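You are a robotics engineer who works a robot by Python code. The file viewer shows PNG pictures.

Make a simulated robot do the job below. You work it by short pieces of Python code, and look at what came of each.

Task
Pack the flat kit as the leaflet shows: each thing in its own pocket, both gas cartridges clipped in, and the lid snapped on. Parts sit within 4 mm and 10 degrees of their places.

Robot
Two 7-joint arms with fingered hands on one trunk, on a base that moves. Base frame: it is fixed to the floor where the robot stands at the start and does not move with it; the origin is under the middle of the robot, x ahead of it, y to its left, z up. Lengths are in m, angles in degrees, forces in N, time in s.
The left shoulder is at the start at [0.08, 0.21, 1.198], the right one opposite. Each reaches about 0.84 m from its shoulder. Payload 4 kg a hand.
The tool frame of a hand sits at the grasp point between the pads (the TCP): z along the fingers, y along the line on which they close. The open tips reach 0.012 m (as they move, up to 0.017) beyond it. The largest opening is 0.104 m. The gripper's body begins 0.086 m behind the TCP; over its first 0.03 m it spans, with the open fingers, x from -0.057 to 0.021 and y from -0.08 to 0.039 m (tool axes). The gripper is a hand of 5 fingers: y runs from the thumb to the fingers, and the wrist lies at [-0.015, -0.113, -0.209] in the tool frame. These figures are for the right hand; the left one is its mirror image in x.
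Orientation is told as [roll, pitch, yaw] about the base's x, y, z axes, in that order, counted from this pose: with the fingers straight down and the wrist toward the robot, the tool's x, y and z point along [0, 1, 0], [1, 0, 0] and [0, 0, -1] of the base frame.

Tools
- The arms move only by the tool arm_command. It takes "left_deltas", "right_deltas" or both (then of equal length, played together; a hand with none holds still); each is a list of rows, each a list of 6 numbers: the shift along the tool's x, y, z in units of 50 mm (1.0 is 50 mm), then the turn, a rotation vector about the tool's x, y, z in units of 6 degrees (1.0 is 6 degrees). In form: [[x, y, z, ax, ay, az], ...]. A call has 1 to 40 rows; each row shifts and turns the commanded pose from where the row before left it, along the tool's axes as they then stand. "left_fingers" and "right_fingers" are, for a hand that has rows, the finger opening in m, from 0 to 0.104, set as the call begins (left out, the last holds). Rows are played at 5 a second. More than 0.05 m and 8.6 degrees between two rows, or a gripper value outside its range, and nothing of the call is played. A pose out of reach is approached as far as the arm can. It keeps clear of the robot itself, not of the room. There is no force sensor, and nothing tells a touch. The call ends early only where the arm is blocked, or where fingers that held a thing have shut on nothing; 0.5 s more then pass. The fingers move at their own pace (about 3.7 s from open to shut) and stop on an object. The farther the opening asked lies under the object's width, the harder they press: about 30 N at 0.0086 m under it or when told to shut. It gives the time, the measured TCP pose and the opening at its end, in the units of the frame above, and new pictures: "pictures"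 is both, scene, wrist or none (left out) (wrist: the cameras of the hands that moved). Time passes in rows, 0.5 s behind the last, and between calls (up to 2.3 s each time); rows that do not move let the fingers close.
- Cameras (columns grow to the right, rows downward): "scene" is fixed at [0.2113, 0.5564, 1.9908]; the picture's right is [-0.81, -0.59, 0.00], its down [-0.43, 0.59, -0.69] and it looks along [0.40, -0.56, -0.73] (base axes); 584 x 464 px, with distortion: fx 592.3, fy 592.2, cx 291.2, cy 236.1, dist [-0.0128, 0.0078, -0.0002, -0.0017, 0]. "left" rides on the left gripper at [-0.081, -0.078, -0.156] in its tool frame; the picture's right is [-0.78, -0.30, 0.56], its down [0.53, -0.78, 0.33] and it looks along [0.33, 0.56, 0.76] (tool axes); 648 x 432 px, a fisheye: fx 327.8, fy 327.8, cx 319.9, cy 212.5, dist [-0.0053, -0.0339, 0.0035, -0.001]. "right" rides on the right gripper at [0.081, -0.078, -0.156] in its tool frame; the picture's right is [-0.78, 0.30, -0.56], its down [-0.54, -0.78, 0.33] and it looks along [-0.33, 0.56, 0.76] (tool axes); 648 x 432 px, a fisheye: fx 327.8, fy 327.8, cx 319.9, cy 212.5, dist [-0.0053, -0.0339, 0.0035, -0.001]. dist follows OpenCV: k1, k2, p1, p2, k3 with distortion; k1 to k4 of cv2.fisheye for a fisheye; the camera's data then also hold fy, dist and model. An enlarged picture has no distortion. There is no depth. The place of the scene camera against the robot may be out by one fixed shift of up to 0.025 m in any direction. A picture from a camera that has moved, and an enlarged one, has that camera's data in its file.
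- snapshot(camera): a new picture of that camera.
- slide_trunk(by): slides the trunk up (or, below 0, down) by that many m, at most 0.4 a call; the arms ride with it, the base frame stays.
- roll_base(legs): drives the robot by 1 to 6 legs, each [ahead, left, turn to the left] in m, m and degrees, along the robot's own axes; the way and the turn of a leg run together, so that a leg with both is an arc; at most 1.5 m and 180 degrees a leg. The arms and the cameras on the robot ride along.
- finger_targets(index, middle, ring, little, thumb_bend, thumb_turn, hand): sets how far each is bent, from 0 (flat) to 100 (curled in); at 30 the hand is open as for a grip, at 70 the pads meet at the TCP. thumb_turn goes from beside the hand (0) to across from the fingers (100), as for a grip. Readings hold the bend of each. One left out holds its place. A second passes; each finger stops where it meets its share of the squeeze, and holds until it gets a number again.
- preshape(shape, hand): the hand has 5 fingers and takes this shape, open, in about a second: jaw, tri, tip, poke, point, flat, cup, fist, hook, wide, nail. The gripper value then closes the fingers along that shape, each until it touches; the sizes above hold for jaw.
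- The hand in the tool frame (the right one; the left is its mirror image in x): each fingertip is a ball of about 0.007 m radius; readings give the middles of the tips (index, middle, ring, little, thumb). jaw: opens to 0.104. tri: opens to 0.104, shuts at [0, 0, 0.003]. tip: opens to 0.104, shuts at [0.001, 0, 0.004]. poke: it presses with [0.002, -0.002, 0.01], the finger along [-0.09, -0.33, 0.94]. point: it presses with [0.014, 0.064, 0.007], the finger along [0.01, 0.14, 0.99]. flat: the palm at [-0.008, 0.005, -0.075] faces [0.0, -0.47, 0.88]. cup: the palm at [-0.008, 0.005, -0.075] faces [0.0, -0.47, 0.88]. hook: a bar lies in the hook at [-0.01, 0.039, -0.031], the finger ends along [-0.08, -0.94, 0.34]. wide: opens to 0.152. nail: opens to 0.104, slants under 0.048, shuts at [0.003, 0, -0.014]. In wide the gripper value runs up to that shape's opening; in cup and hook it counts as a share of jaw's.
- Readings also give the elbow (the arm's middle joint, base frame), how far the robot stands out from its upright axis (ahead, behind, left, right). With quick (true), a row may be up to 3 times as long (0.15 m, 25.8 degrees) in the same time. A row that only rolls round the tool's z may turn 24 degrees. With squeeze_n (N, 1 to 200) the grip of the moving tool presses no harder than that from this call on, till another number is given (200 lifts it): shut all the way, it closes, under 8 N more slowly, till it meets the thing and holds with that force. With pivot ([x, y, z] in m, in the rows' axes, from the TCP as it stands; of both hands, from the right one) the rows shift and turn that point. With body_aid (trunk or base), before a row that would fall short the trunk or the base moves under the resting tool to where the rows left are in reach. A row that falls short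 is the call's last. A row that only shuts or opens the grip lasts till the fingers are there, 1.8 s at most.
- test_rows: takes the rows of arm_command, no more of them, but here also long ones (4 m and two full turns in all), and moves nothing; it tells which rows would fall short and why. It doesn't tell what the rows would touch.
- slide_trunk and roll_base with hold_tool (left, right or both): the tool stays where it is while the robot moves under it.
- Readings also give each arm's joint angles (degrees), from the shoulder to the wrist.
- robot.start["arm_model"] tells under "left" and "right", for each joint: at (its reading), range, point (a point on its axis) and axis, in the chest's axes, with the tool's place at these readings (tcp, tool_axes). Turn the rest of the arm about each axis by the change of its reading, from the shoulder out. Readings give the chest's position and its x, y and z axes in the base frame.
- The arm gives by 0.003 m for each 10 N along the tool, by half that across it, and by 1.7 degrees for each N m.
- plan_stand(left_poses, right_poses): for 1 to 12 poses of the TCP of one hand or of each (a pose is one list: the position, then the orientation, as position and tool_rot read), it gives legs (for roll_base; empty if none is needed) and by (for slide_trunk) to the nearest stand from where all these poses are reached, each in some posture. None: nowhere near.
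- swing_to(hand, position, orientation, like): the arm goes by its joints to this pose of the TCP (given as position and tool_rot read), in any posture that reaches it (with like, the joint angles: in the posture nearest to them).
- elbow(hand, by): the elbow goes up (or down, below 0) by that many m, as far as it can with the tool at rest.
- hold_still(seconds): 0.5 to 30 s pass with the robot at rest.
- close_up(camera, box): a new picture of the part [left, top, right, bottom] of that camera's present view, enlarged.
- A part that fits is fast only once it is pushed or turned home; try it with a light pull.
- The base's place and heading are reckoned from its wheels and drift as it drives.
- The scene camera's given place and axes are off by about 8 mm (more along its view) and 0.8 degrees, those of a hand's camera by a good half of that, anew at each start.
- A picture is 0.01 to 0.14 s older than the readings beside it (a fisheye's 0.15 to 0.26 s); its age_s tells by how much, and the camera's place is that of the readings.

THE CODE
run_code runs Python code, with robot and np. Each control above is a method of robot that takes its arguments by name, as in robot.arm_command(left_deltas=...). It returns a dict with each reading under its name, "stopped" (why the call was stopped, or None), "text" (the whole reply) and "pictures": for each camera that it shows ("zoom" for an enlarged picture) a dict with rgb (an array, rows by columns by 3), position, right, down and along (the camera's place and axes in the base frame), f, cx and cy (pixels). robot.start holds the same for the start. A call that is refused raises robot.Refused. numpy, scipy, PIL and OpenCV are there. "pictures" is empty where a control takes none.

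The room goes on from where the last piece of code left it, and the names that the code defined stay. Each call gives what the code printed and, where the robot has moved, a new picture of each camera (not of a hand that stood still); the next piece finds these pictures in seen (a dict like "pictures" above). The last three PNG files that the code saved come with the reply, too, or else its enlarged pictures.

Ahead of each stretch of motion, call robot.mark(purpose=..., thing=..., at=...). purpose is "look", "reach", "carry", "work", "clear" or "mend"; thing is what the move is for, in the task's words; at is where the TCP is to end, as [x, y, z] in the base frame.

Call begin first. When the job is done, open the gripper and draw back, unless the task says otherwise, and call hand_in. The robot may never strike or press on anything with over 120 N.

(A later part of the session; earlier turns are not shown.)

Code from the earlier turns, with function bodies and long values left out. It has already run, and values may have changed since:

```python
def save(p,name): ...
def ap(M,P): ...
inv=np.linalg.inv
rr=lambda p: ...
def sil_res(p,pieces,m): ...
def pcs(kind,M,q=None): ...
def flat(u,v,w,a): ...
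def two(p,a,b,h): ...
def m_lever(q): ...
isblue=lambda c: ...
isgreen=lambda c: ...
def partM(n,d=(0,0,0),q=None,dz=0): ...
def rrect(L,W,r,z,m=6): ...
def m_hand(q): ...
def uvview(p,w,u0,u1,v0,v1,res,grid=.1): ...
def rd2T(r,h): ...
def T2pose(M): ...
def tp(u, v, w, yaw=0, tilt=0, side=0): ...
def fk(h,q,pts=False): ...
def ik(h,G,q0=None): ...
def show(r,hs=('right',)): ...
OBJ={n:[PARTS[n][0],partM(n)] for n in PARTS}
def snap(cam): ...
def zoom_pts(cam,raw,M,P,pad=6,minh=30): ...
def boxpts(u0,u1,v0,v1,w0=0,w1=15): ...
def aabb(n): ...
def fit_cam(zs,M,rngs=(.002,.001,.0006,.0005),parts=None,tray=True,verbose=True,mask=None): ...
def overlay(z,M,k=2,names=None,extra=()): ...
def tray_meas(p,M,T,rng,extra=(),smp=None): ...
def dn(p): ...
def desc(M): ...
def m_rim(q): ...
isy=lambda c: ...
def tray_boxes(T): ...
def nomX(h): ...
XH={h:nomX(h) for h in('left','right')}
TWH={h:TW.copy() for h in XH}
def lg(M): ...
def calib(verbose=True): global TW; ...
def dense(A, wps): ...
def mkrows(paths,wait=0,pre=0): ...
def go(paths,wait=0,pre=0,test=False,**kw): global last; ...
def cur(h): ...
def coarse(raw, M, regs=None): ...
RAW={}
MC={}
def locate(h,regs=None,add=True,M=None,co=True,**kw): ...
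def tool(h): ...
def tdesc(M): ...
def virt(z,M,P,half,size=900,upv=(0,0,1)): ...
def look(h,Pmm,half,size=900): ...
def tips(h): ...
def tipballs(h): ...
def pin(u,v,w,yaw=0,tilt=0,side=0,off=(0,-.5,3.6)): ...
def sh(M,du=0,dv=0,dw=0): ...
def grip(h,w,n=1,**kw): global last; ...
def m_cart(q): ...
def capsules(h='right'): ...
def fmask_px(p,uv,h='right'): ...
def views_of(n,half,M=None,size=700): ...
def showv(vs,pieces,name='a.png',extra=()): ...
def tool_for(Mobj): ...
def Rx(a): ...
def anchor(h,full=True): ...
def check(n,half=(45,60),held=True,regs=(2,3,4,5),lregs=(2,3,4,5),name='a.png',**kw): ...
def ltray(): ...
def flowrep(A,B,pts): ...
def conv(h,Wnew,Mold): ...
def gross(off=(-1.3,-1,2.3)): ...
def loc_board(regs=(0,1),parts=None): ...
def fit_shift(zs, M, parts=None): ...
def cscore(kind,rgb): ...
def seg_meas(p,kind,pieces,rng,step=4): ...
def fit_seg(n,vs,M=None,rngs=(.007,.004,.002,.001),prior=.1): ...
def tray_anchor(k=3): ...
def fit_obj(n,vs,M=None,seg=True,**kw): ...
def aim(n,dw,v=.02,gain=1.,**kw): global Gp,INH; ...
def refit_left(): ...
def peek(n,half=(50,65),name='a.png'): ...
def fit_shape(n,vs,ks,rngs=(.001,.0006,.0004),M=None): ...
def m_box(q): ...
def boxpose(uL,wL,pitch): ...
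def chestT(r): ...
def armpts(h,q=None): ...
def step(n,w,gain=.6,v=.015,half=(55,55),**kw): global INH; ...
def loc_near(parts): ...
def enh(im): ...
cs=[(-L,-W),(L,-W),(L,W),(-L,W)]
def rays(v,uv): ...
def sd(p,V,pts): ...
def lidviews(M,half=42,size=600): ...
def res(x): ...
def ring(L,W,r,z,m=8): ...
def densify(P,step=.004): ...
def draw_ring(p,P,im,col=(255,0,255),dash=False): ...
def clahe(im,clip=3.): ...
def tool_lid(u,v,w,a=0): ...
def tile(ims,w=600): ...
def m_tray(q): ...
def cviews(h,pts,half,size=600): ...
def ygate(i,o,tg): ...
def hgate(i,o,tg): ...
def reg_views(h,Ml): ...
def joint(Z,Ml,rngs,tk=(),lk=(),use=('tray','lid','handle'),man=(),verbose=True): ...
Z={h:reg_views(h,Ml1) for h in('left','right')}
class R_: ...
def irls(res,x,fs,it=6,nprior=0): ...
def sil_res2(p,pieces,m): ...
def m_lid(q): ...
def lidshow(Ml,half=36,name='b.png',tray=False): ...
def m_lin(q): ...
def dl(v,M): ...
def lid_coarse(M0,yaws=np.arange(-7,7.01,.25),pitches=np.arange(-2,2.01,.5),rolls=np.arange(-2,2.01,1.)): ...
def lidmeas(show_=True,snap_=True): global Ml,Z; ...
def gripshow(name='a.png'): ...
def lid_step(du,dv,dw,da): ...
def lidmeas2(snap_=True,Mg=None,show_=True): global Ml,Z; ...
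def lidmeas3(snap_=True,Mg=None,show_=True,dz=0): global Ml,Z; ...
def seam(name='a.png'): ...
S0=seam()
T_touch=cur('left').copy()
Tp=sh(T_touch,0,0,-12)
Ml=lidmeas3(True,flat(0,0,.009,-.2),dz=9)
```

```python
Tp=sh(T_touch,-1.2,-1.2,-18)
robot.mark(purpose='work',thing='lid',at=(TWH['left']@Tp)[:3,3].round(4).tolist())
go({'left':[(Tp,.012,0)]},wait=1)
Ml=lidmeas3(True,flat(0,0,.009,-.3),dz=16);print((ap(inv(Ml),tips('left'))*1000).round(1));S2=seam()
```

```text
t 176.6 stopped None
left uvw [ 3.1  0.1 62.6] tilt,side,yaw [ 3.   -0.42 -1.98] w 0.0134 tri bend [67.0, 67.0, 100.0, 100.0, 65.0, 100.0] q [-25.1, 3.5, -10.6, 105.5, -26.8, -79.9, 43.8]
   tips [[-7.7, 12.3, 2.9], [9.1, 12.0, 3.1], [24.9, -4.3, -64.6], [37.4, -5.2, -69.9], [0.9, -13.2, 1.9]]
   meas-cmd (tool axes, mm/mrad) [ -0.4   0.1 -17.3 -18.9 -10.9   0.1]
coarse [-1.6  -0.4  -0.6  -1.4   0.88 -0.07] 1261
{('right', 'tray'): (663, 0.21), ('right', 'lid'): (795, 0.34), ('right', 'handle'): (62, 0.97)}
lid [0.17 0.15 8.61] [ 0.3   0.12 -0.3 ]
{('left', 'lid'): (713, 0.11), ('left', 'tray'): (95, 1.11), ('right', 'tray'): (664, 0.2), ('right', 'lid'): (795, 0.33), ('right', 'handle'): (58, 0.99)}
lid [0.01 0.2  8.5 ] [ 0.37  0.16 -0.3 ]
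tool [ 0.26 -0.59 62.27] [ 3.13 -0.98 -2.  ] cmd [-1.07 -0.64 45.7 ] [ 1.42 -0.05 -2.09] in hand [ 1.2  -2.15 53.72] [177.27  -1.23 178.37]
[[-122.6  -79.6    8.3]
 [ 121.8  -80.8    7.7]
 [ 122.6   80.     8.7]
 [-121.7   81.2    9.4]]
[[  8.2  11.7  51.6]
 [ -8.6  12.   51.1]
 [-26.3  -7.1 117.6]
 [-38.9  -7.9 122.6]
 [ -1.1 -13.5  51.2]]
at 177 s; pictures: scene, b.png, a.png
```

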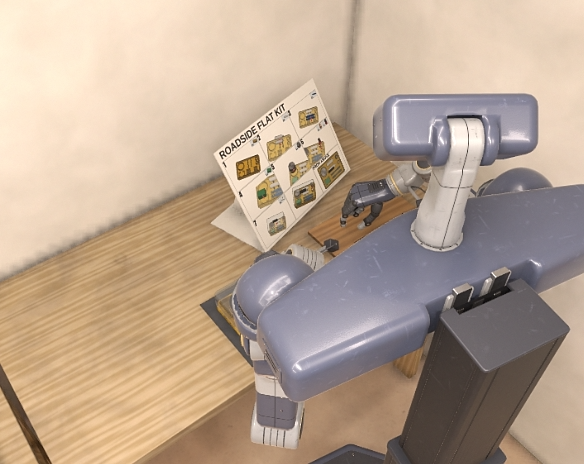

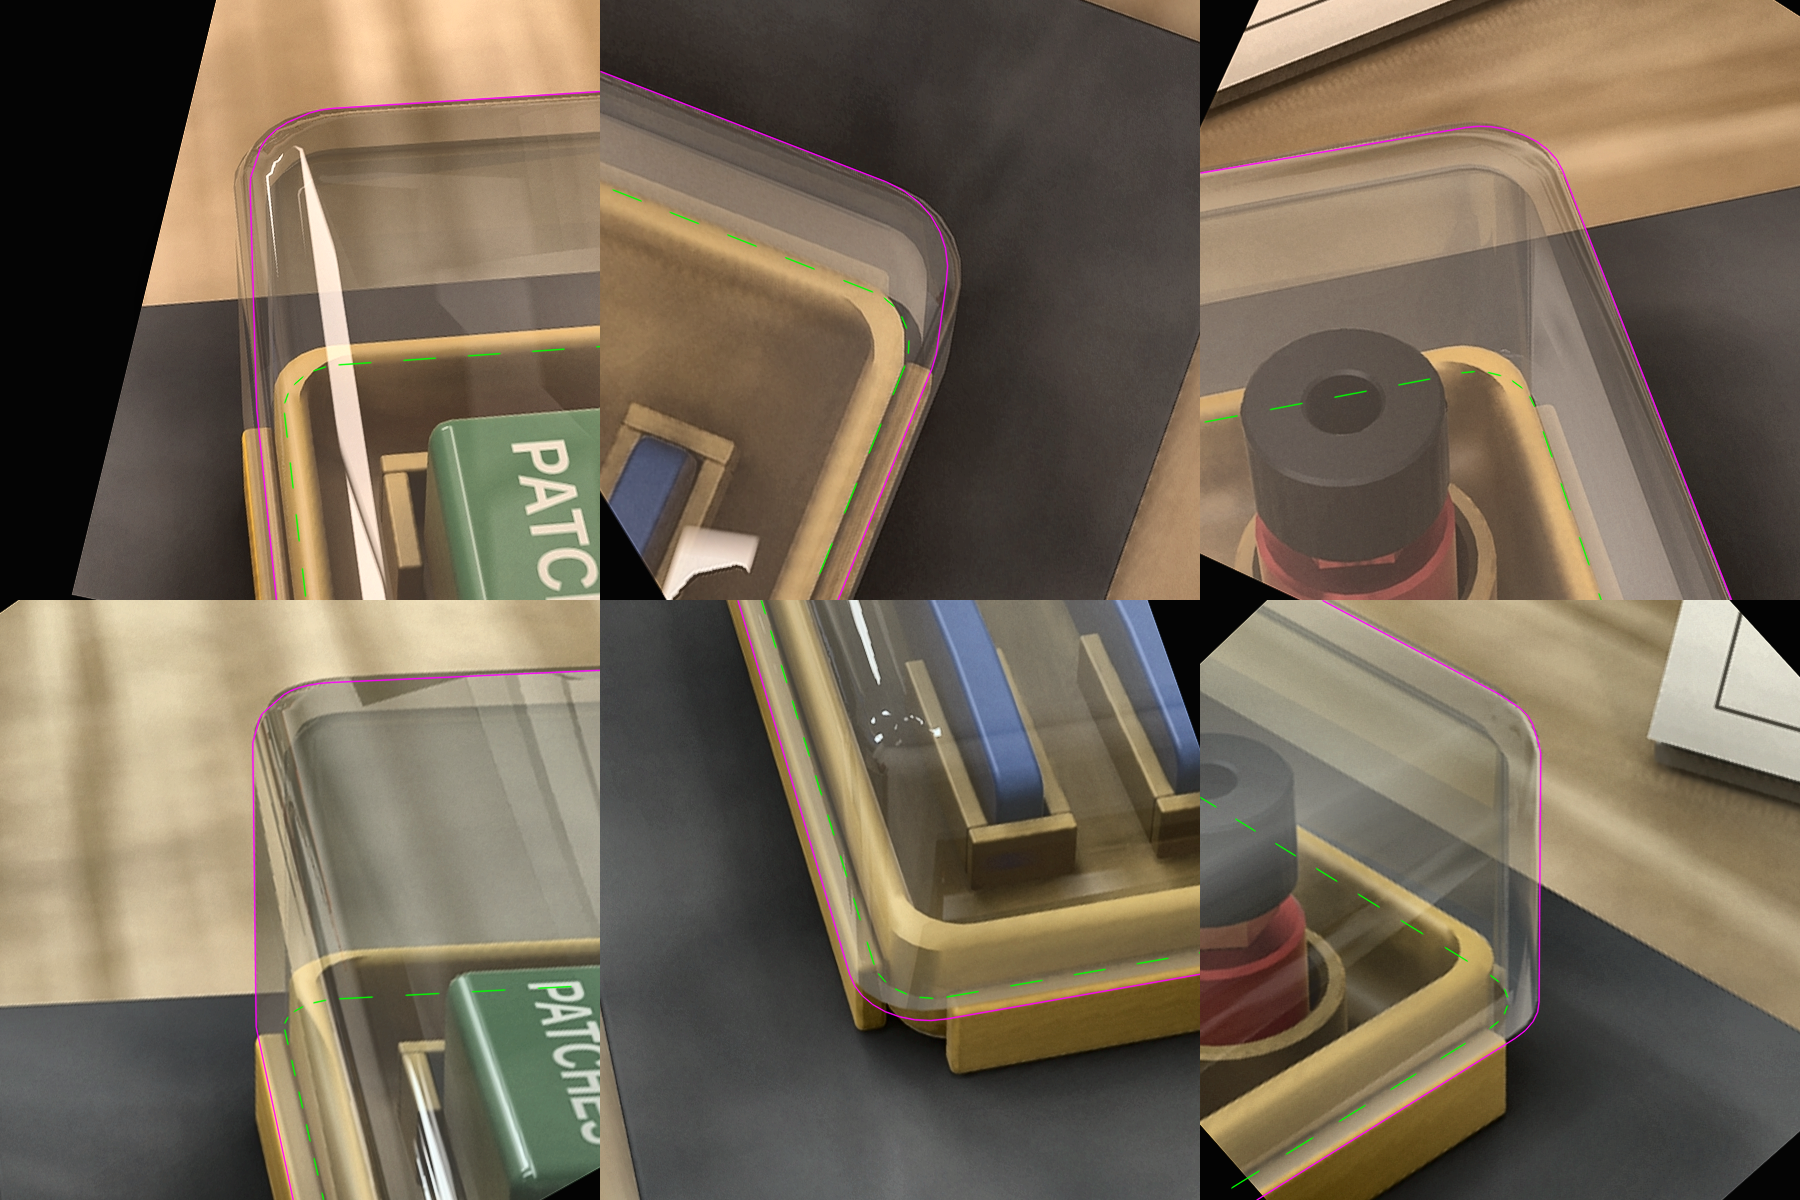

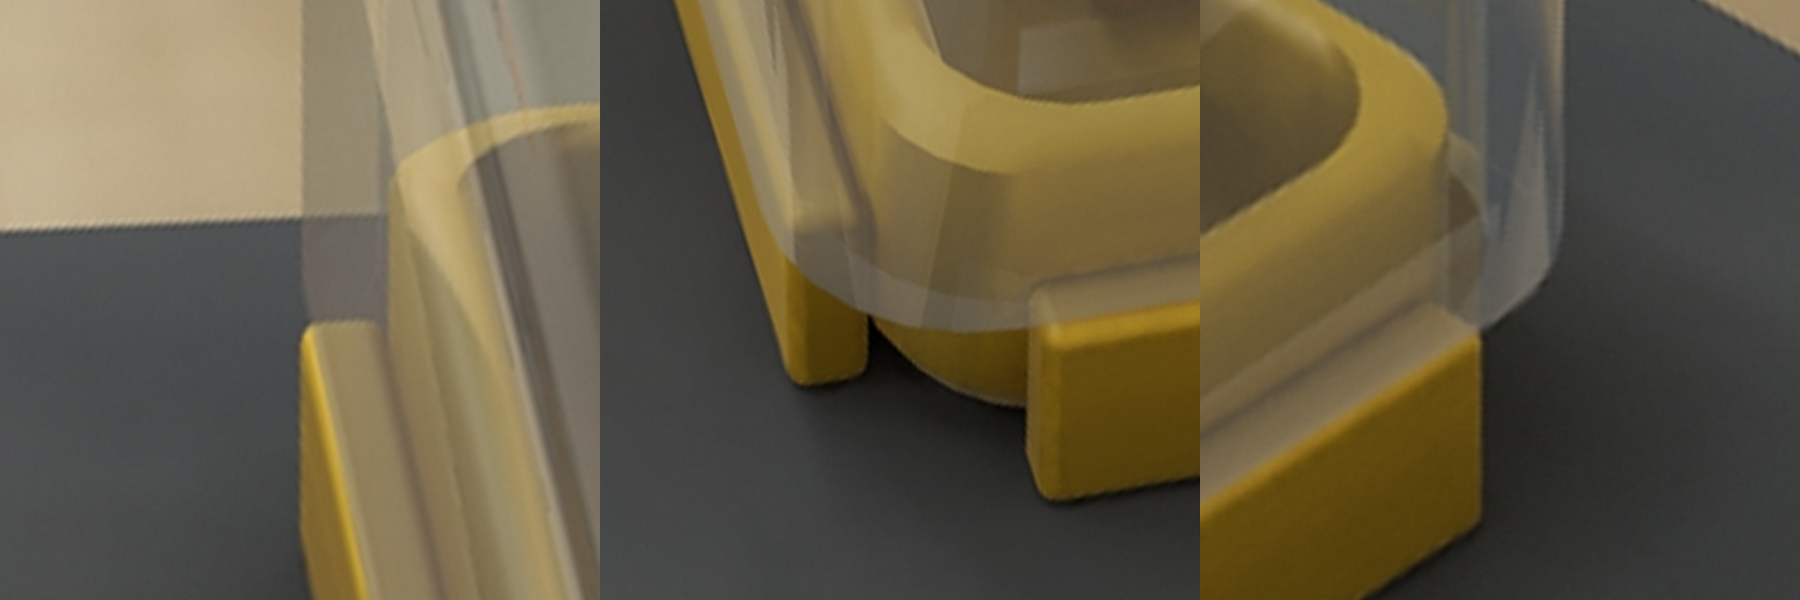

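```python
Tq=sh(T_touch,0,0,3.8)
robot.mark(purpose='work',thing='lid',at=(TWH['left']@Tq)[:3,3].round(4).tolist())
go({'left':[(sh(T_touch,0,0,-1),.025,0.0),(Tq,.008,0)]},wait=1)
Ml=lidmeas3(True,flat(0,0,.0102,-.3),dz=-1.5);print((ap(inv(Ml),tips('left'))*1000).round(1));S3=seam()
save(np.vstack([np.hstack([v['rgb'] for v in S]) for S in(S0,S3)]),'a.png')
```

```text
t 178.4 stopped None
left uvw [ 2.1 -1.1 68.4] tilt,side,yaw [ 1.9   0.28 -2.04] w 0.0119 tri bend [66.0, 66.0, 100.0, 100.0, 65.0, 100.0] q [-25.3, 4.3, -10.8, 106.5, -26.4, -82.7, 42.8]
   tips [[-8.9, 12.5, 4.2], [8.0, 12.3, 4.4], [24.9, -4.3, -64.6], [37.4, -5.2, -69.9], [0.1, -11.7, 2.4]]
   meas-cmd (tool axes, mm/mrad) [ 1.8 -2.8 -1.4  0.3  1.2  1.8]
coarse [ 0.2   0.    0.4  -0.7   0.08  0.08] 1284
{('right', 'lid'): (547, 0.2), ('right', 'tray'): (398, 0.08), ('right', 'handle'): (6, 1.3)}
lid [ 2.85 -0.32 11.24] [ 0.86 -0.6  -1.3 ]
{('left', 'lid'): (694, 0.09), ('left', 'tray'): (105, 0.53), ('left', 'handle'): (46, 0.53), ('right', 'lid'): (548, 0.19), ('right', 'tray'): (400, 0.11), ('right', 'handle'): (8, 0.87)}
lid [ 2.54 -0.35 11.3 ] [ 0.72 -0.43 -1.13]
tool [ 2.38 -0.53 66.64] [ 2.98 -0.24 -2.67] cmd [ 0.13  0.56 67.5 ] [ 1.42 -0.05 -2.09] in hand [ 0.09 -2.69 55.28] [177.75   0.1  178.45]
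[[-121.2  -78.3    9.4]
 [ 123.1  -83.1   11.2]
 [ 126.3   77.6   13.2]
 [-118.    82.4   11.4]]
[[  9.5  12.9  51.6]
 [ -7.4  13.2  51.5]
 [-24.6  -5.7 119.8]
 [-37.1  -6.4 125.1]
 [ -0.2 -11.1  52.5]]
at 178 s; pictures: scene, left, b.png, a.png
```

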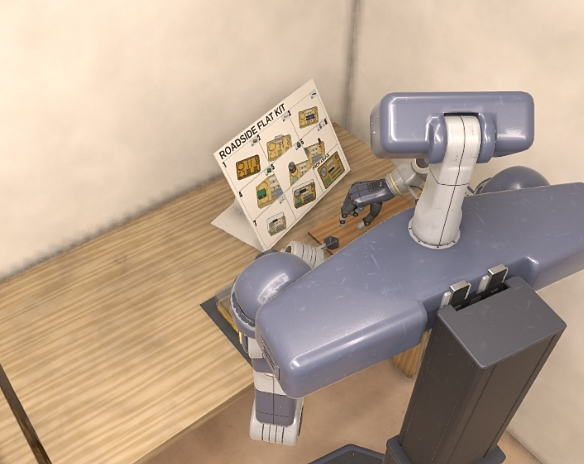

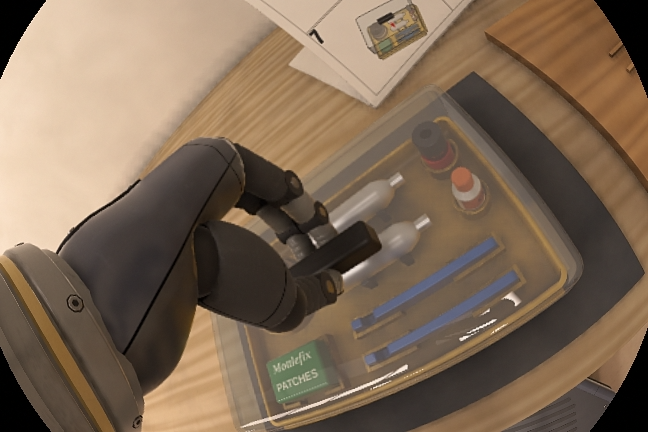

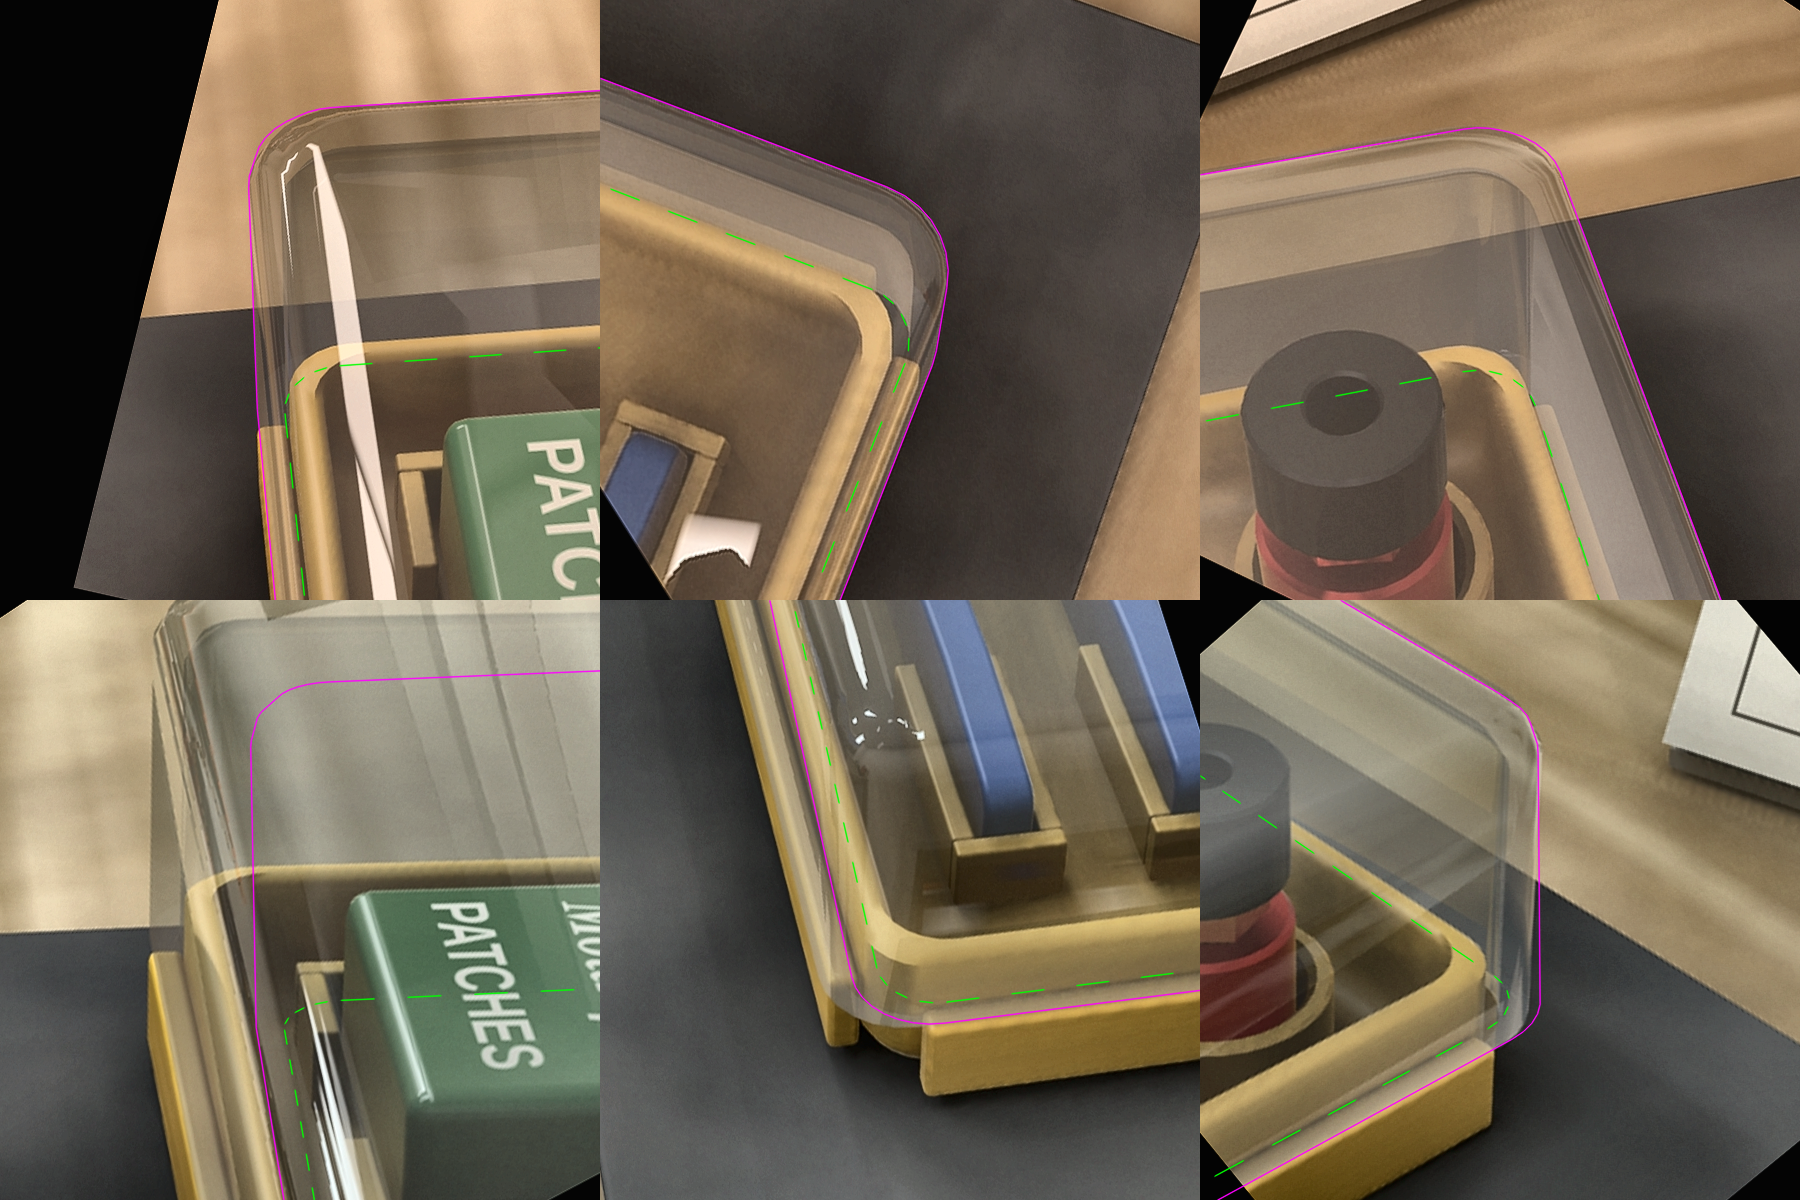

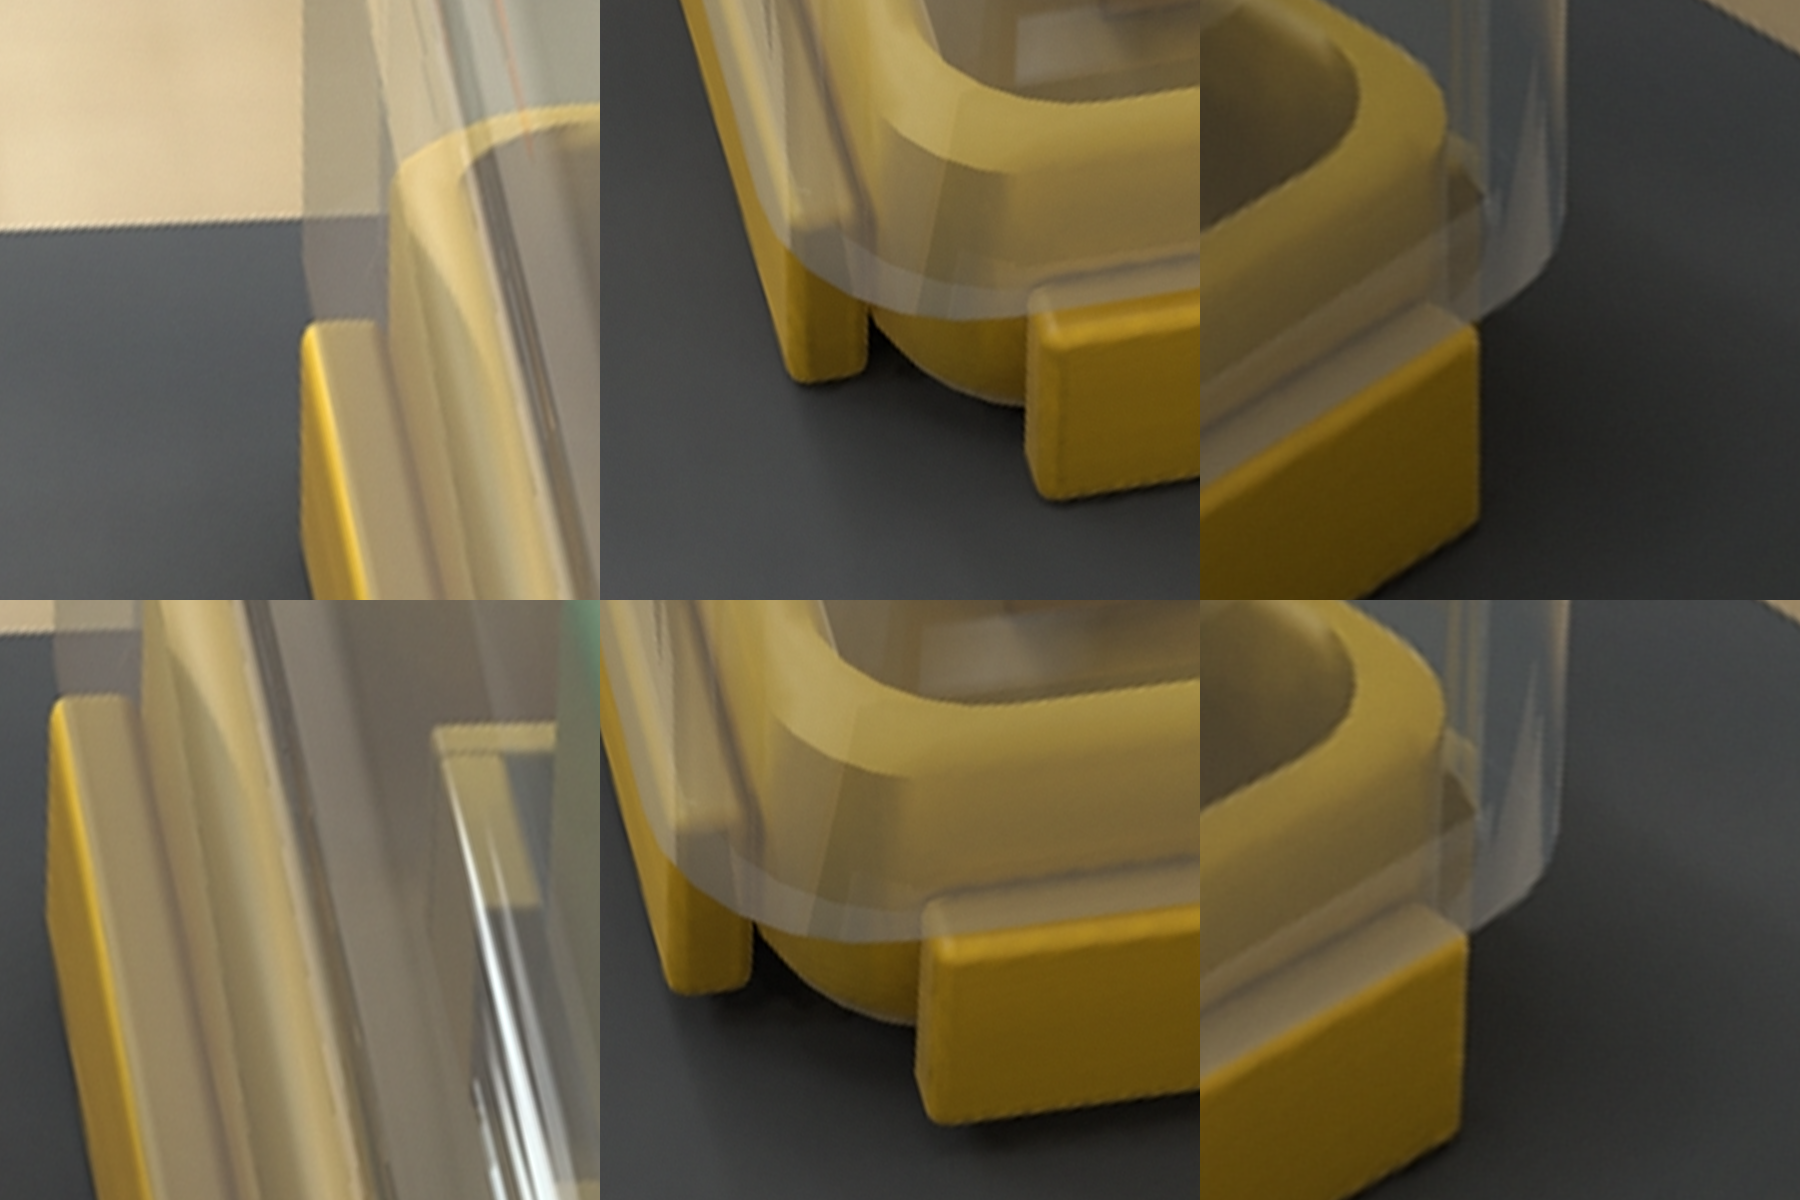

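```python
MR_ref=tp(256.0,13.85,98.95,58.07,18.45,0.34)@XH['right']
Zall=Z;best=None
for du,dv,dw,da in[(0,0,0,0),(0,1,-1.5,0),(0,1.5,-1,0),(0,0,-2,0),(0,1,-1.5,.4),(0,1,-1.5,-.4),(0,2,-2,0)]:
    MC['right']=flat(du/1000,dv/1000,dw/1000,da)@MR_ref
    _,ms=joint({'right':Zall['right']},flat(0,0,.01,0),(.002,.001,.0006,.0004),use=('tray',),verbose=False);n=sum(len(m[3][0]) for m in ms)
    print((du,dv,dw,da),n,*tdesc(tool('right')))
    if best is None or n>best[0]:best=(n,MC['right'].copy())
MC['right']=best[1]
Mr,_=joint({'right':Zall['right']},flat(0,0,.0098,-.1),(.0012,.0009,.0007,.0005,.0004),use=('tray','lid','handle'))
print('tray moved against the right camera',*desc(MR_ref@inv(MC['right'])))
S3=seam();save(np.vstack([np.hstack([v['rgb'] for v in S]) for S in(S0,S3)]),'a.png')
```

```text
(0, 0, 0, 0) 657 [256.05  14.99  98.67] [18.79 -0.28 58.28]
(0, 1, -1.5, 0) 657 [256.05  14.99  98.67] [18.79 -0.28 58.28]
(0, 1.5, -1, 0) 657 [256.05  14.99  98.67] [18.79 -0.28 58.28]
(0, 0, -2, 0) 657 [256.05  14.99  98.67] [18.79 -0.28 58.28]
(0, 1, -1.5, 0.4) 657 [256.05  14.99  98.67] [18.79 -0.28 58.28]
(0, 1, -1.5, -0.4) 657 [256.05  14.99  98.67] [18.79 -0.28 58.28]
(0, 2, -2, 0) 658 [256.05  14.99  98.67] [18.79 -0.28 58.28]
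{('right', 'tray'): (659, 0.19), ('right', 'lid'): (848, 0.14), ('right', 'handle'): (107, 0.36)}
lid [-0.57  0.08  8.84] [-0.    0.01 -0.37]
tray moved against the right camera [-0.16 -1.43  0.62] [-0.71  0.03 -0.21]
at 178 s; pictures: a.png
```

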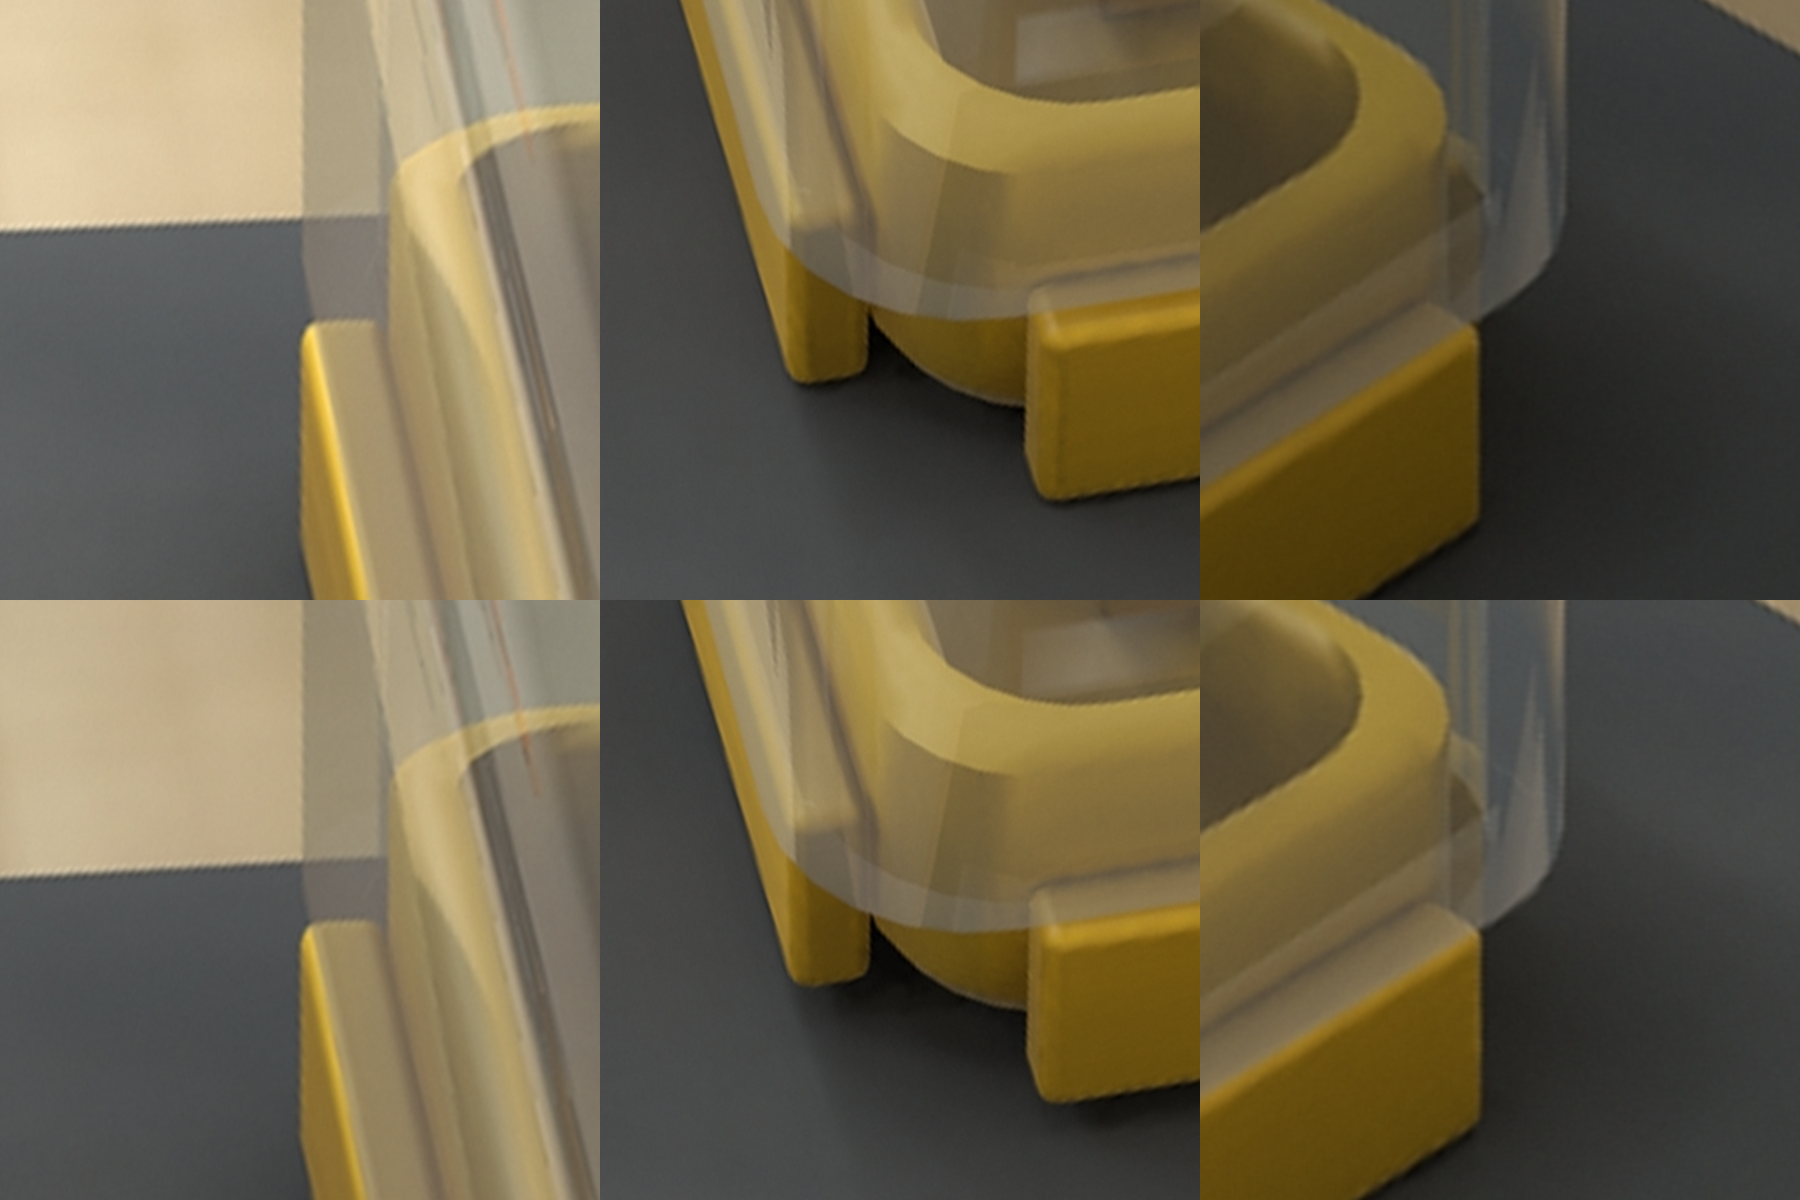

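```python
Td=sh(T_touch,0,0.5,-0.6)
robot.mark(purpose='work',thing='lid',at=(TWH['left']@Td)[:3,3].round(4).tolist())
go({'left':[(Td,.012,0)]})
Tend=tp(-70,-15,195,-5,14)
P={'left':[(sh(Td,0,0,40),.07,.025),(Tend,.16,0)]}
go(P,test=True)
robot.mark(purpose='clear',thing='lid',at=(TWH['left']@Tend)[:3,3].round(4).tolist())
grip('left',0.034)
```

```text
t 179.1 stopped None
left uvw [ 2.7  1.1 65.5] tilt,side,yaw [ 2.    0.18 -2.05] w 0.0121 tri bend [66.0, 66.0, 100.0, 100.0, 65.0, 100.0] q [-25.1, 4.1, -10.7, 106.0, -26.4, -81.8, 43.0]
   tips [[-9.9, 13.6, 3.2], [8.0, 11.8, 4.1], [24.9, -4.3, -64.6], [37.4, -5.2, -69.9], [-0.3, -12.5, 2.0]]
   meas-cmd (tool axes, mm/mrad) [ 1.3 -1.  -2.8 -1.4 -0.5  1.8]
8 every row is in reach
left fingertips at the last pose, as now bent (base frame): [[0.771, -0.056, 1.024], [0.776, -0.04, 1.023], [0.751, -0.013, 1.086], [0.753, -0.001, 1.091], [0.75, -0.039, 1.019]]
t 180.6 stopped None
left uvw [ 0.5  2.3 64.1] tilt,side,yaw [ 1.8   0.28 -2.05] w 0.0338 tri bend [57.0, 57.0, 96.0, 97.0, 57.0, 100.0] q [-25.1, 4.2, -10.7, 105.9, -26.3, -81.8, 42.9]
   tips [[-8.6, 23.7, 4.2], [8.1, 23.9, 3.7], [25.3, -7.7, -57.0], [35.6, -7.9, -63.1], [0.4, -24.3, 3.3]]
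at 181 s; pictures: scene, left
```

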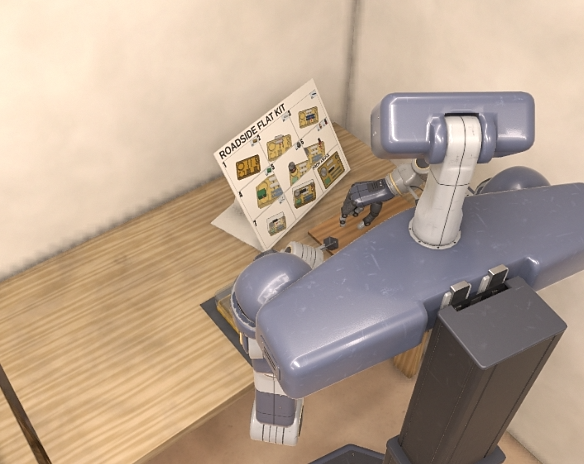

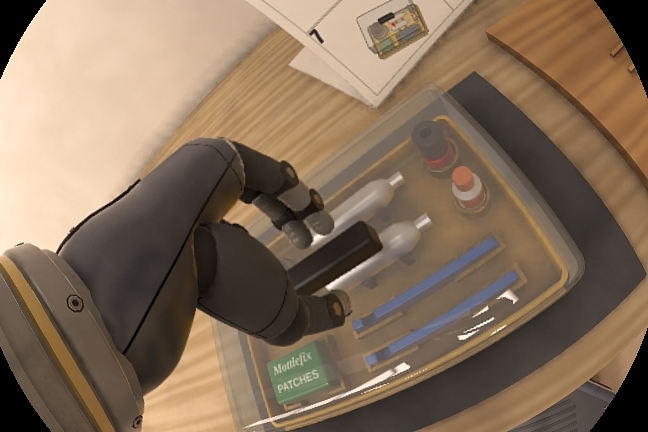

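```python
go(P,left_fingers=0.07)
RAW['right']=snap('right');RAW['left']=snap('left')
MC['right']=MR_ref.copy();Mh=flat(-.0005,0,.0089,-.35)
Z={'right':reg_views('right',Mh)}
joint(Z,Mh,(.003,.002,.001,.0006,.0004),use=('tray',),verbose=False)
Ml,_=joint(Z,Mh,(.0012,.0009,.0007,.0005,.0004),use=('tray','lid','handle'))
print('tray moved against the right camera',*desc(MR_ref@inv(MC['right'])))
S4=seam();save(np.vstack([np.hstack([v['rgb'] for v in S]) for S in(S0,S4)]),'a.png')
print({n:(OBJ[n][0],desc(OBJ[n][1])) for n in OBJ})
ML=locate('left',regs=(2,3,4,5),add=False,M=cur('left')@XH['left'],co=True,parts=[])
vl=look('left',(0,0,20),135,900);vr=look('right',(0,0,20),135,900)
save(np.hstack([vl['rgb'],vr['rgb']]),'b.png')
names=[n for n in OBJ if n not in('lid','handle')]
showv([vl,vr],sum([pcs(*OBJ[n]) for n in names],[]),'c.png')
```

```text
t 182.7 stopped None
left uvw [-65.6 -17.5 196.5] tilt,side,yaw [14.3   0.09 -4.93] w 0.0696 tri bend [43.0, 43.0, 95.0, 96.0, 43.0, 99.0] q [-22.6, -0.5, -9.5, 134.3, -29.5, -89.9, 26.9]
   tips [[-9.1, 42.2, 4.2], [7.4, 42.0, 3.8], [24.9, -7.2, -54.8], [36.8, -8.0, -62.1], [-0.2, -43.0, 2.8]]
   meas-cmd (tool axes, mm/mrad) [-0.1 -1.8 -2.2  3.1 -3.6  0.5]
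{('right', 'tray'): (630, 0.2), ('right', 'lid'): (791, 0.14), ('right', 'handle'): (170, 0.32)}
lid [-0.55  0.09  8.81] [-0.   -0.01 -0.37]
tray moved against the right camera [ 0.31  0.14 -0.07] [0.01 0.06 0.16]
{'cF': ('cart', (array([18.53, 50.23, 15.4 ]), array([ 4.22, -0.44,  0.92]))), 'cN': ('cart', (array([18.55, 10.26, 15.38]), array([ 1.13, -0.36,  0.11]))), 'lA': ('lever', (array([ 34.95, -52.7 ,   0.  ]), array([0., 0., 0.]))), 'lB': ('lever', (array([ 34.95, -26.75,   0.  ]), array([0., 0., 0.]))), 'box': ('box', (array([-74.  , -41.15,   0.3 ]), array([0., 0., 0.]))), 'tube': ('tube', (array([-73.7,  29.3,   0.3]), array([0., 0., 0.]))), 'infl': ('infl', (array([93.7, 49.2,  0.3]), array([0., 0., 0.]))), 'glue': ('glue', (array([93.7,  8.2,  0.3]), array([0., 0., 0.]))), 'lid': ('lid', (array([-308.7 ,  304.09,   -5.99]), array([  0.  ,   0.  , -28.64]))), 'handle': ('handle', (array([-308.7 ,  304.09,   -5.99]), array([  0.  ,   0.  , -28.64])))}
cam fit n 531 tray 531 med 0.23 pos [   3.0266 -137.9129  323.9918] sd [0.33 0.49 0.24 1.34 1.12 0.72]
tool by vision [-65.88 -16.09 196.76] [14.01  0.46 -5.11]  cmd [-70. -15. 195.] [14.  0. -5.]
at 183 s; pictures: scene, left, a.png, b.png, c.png
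```

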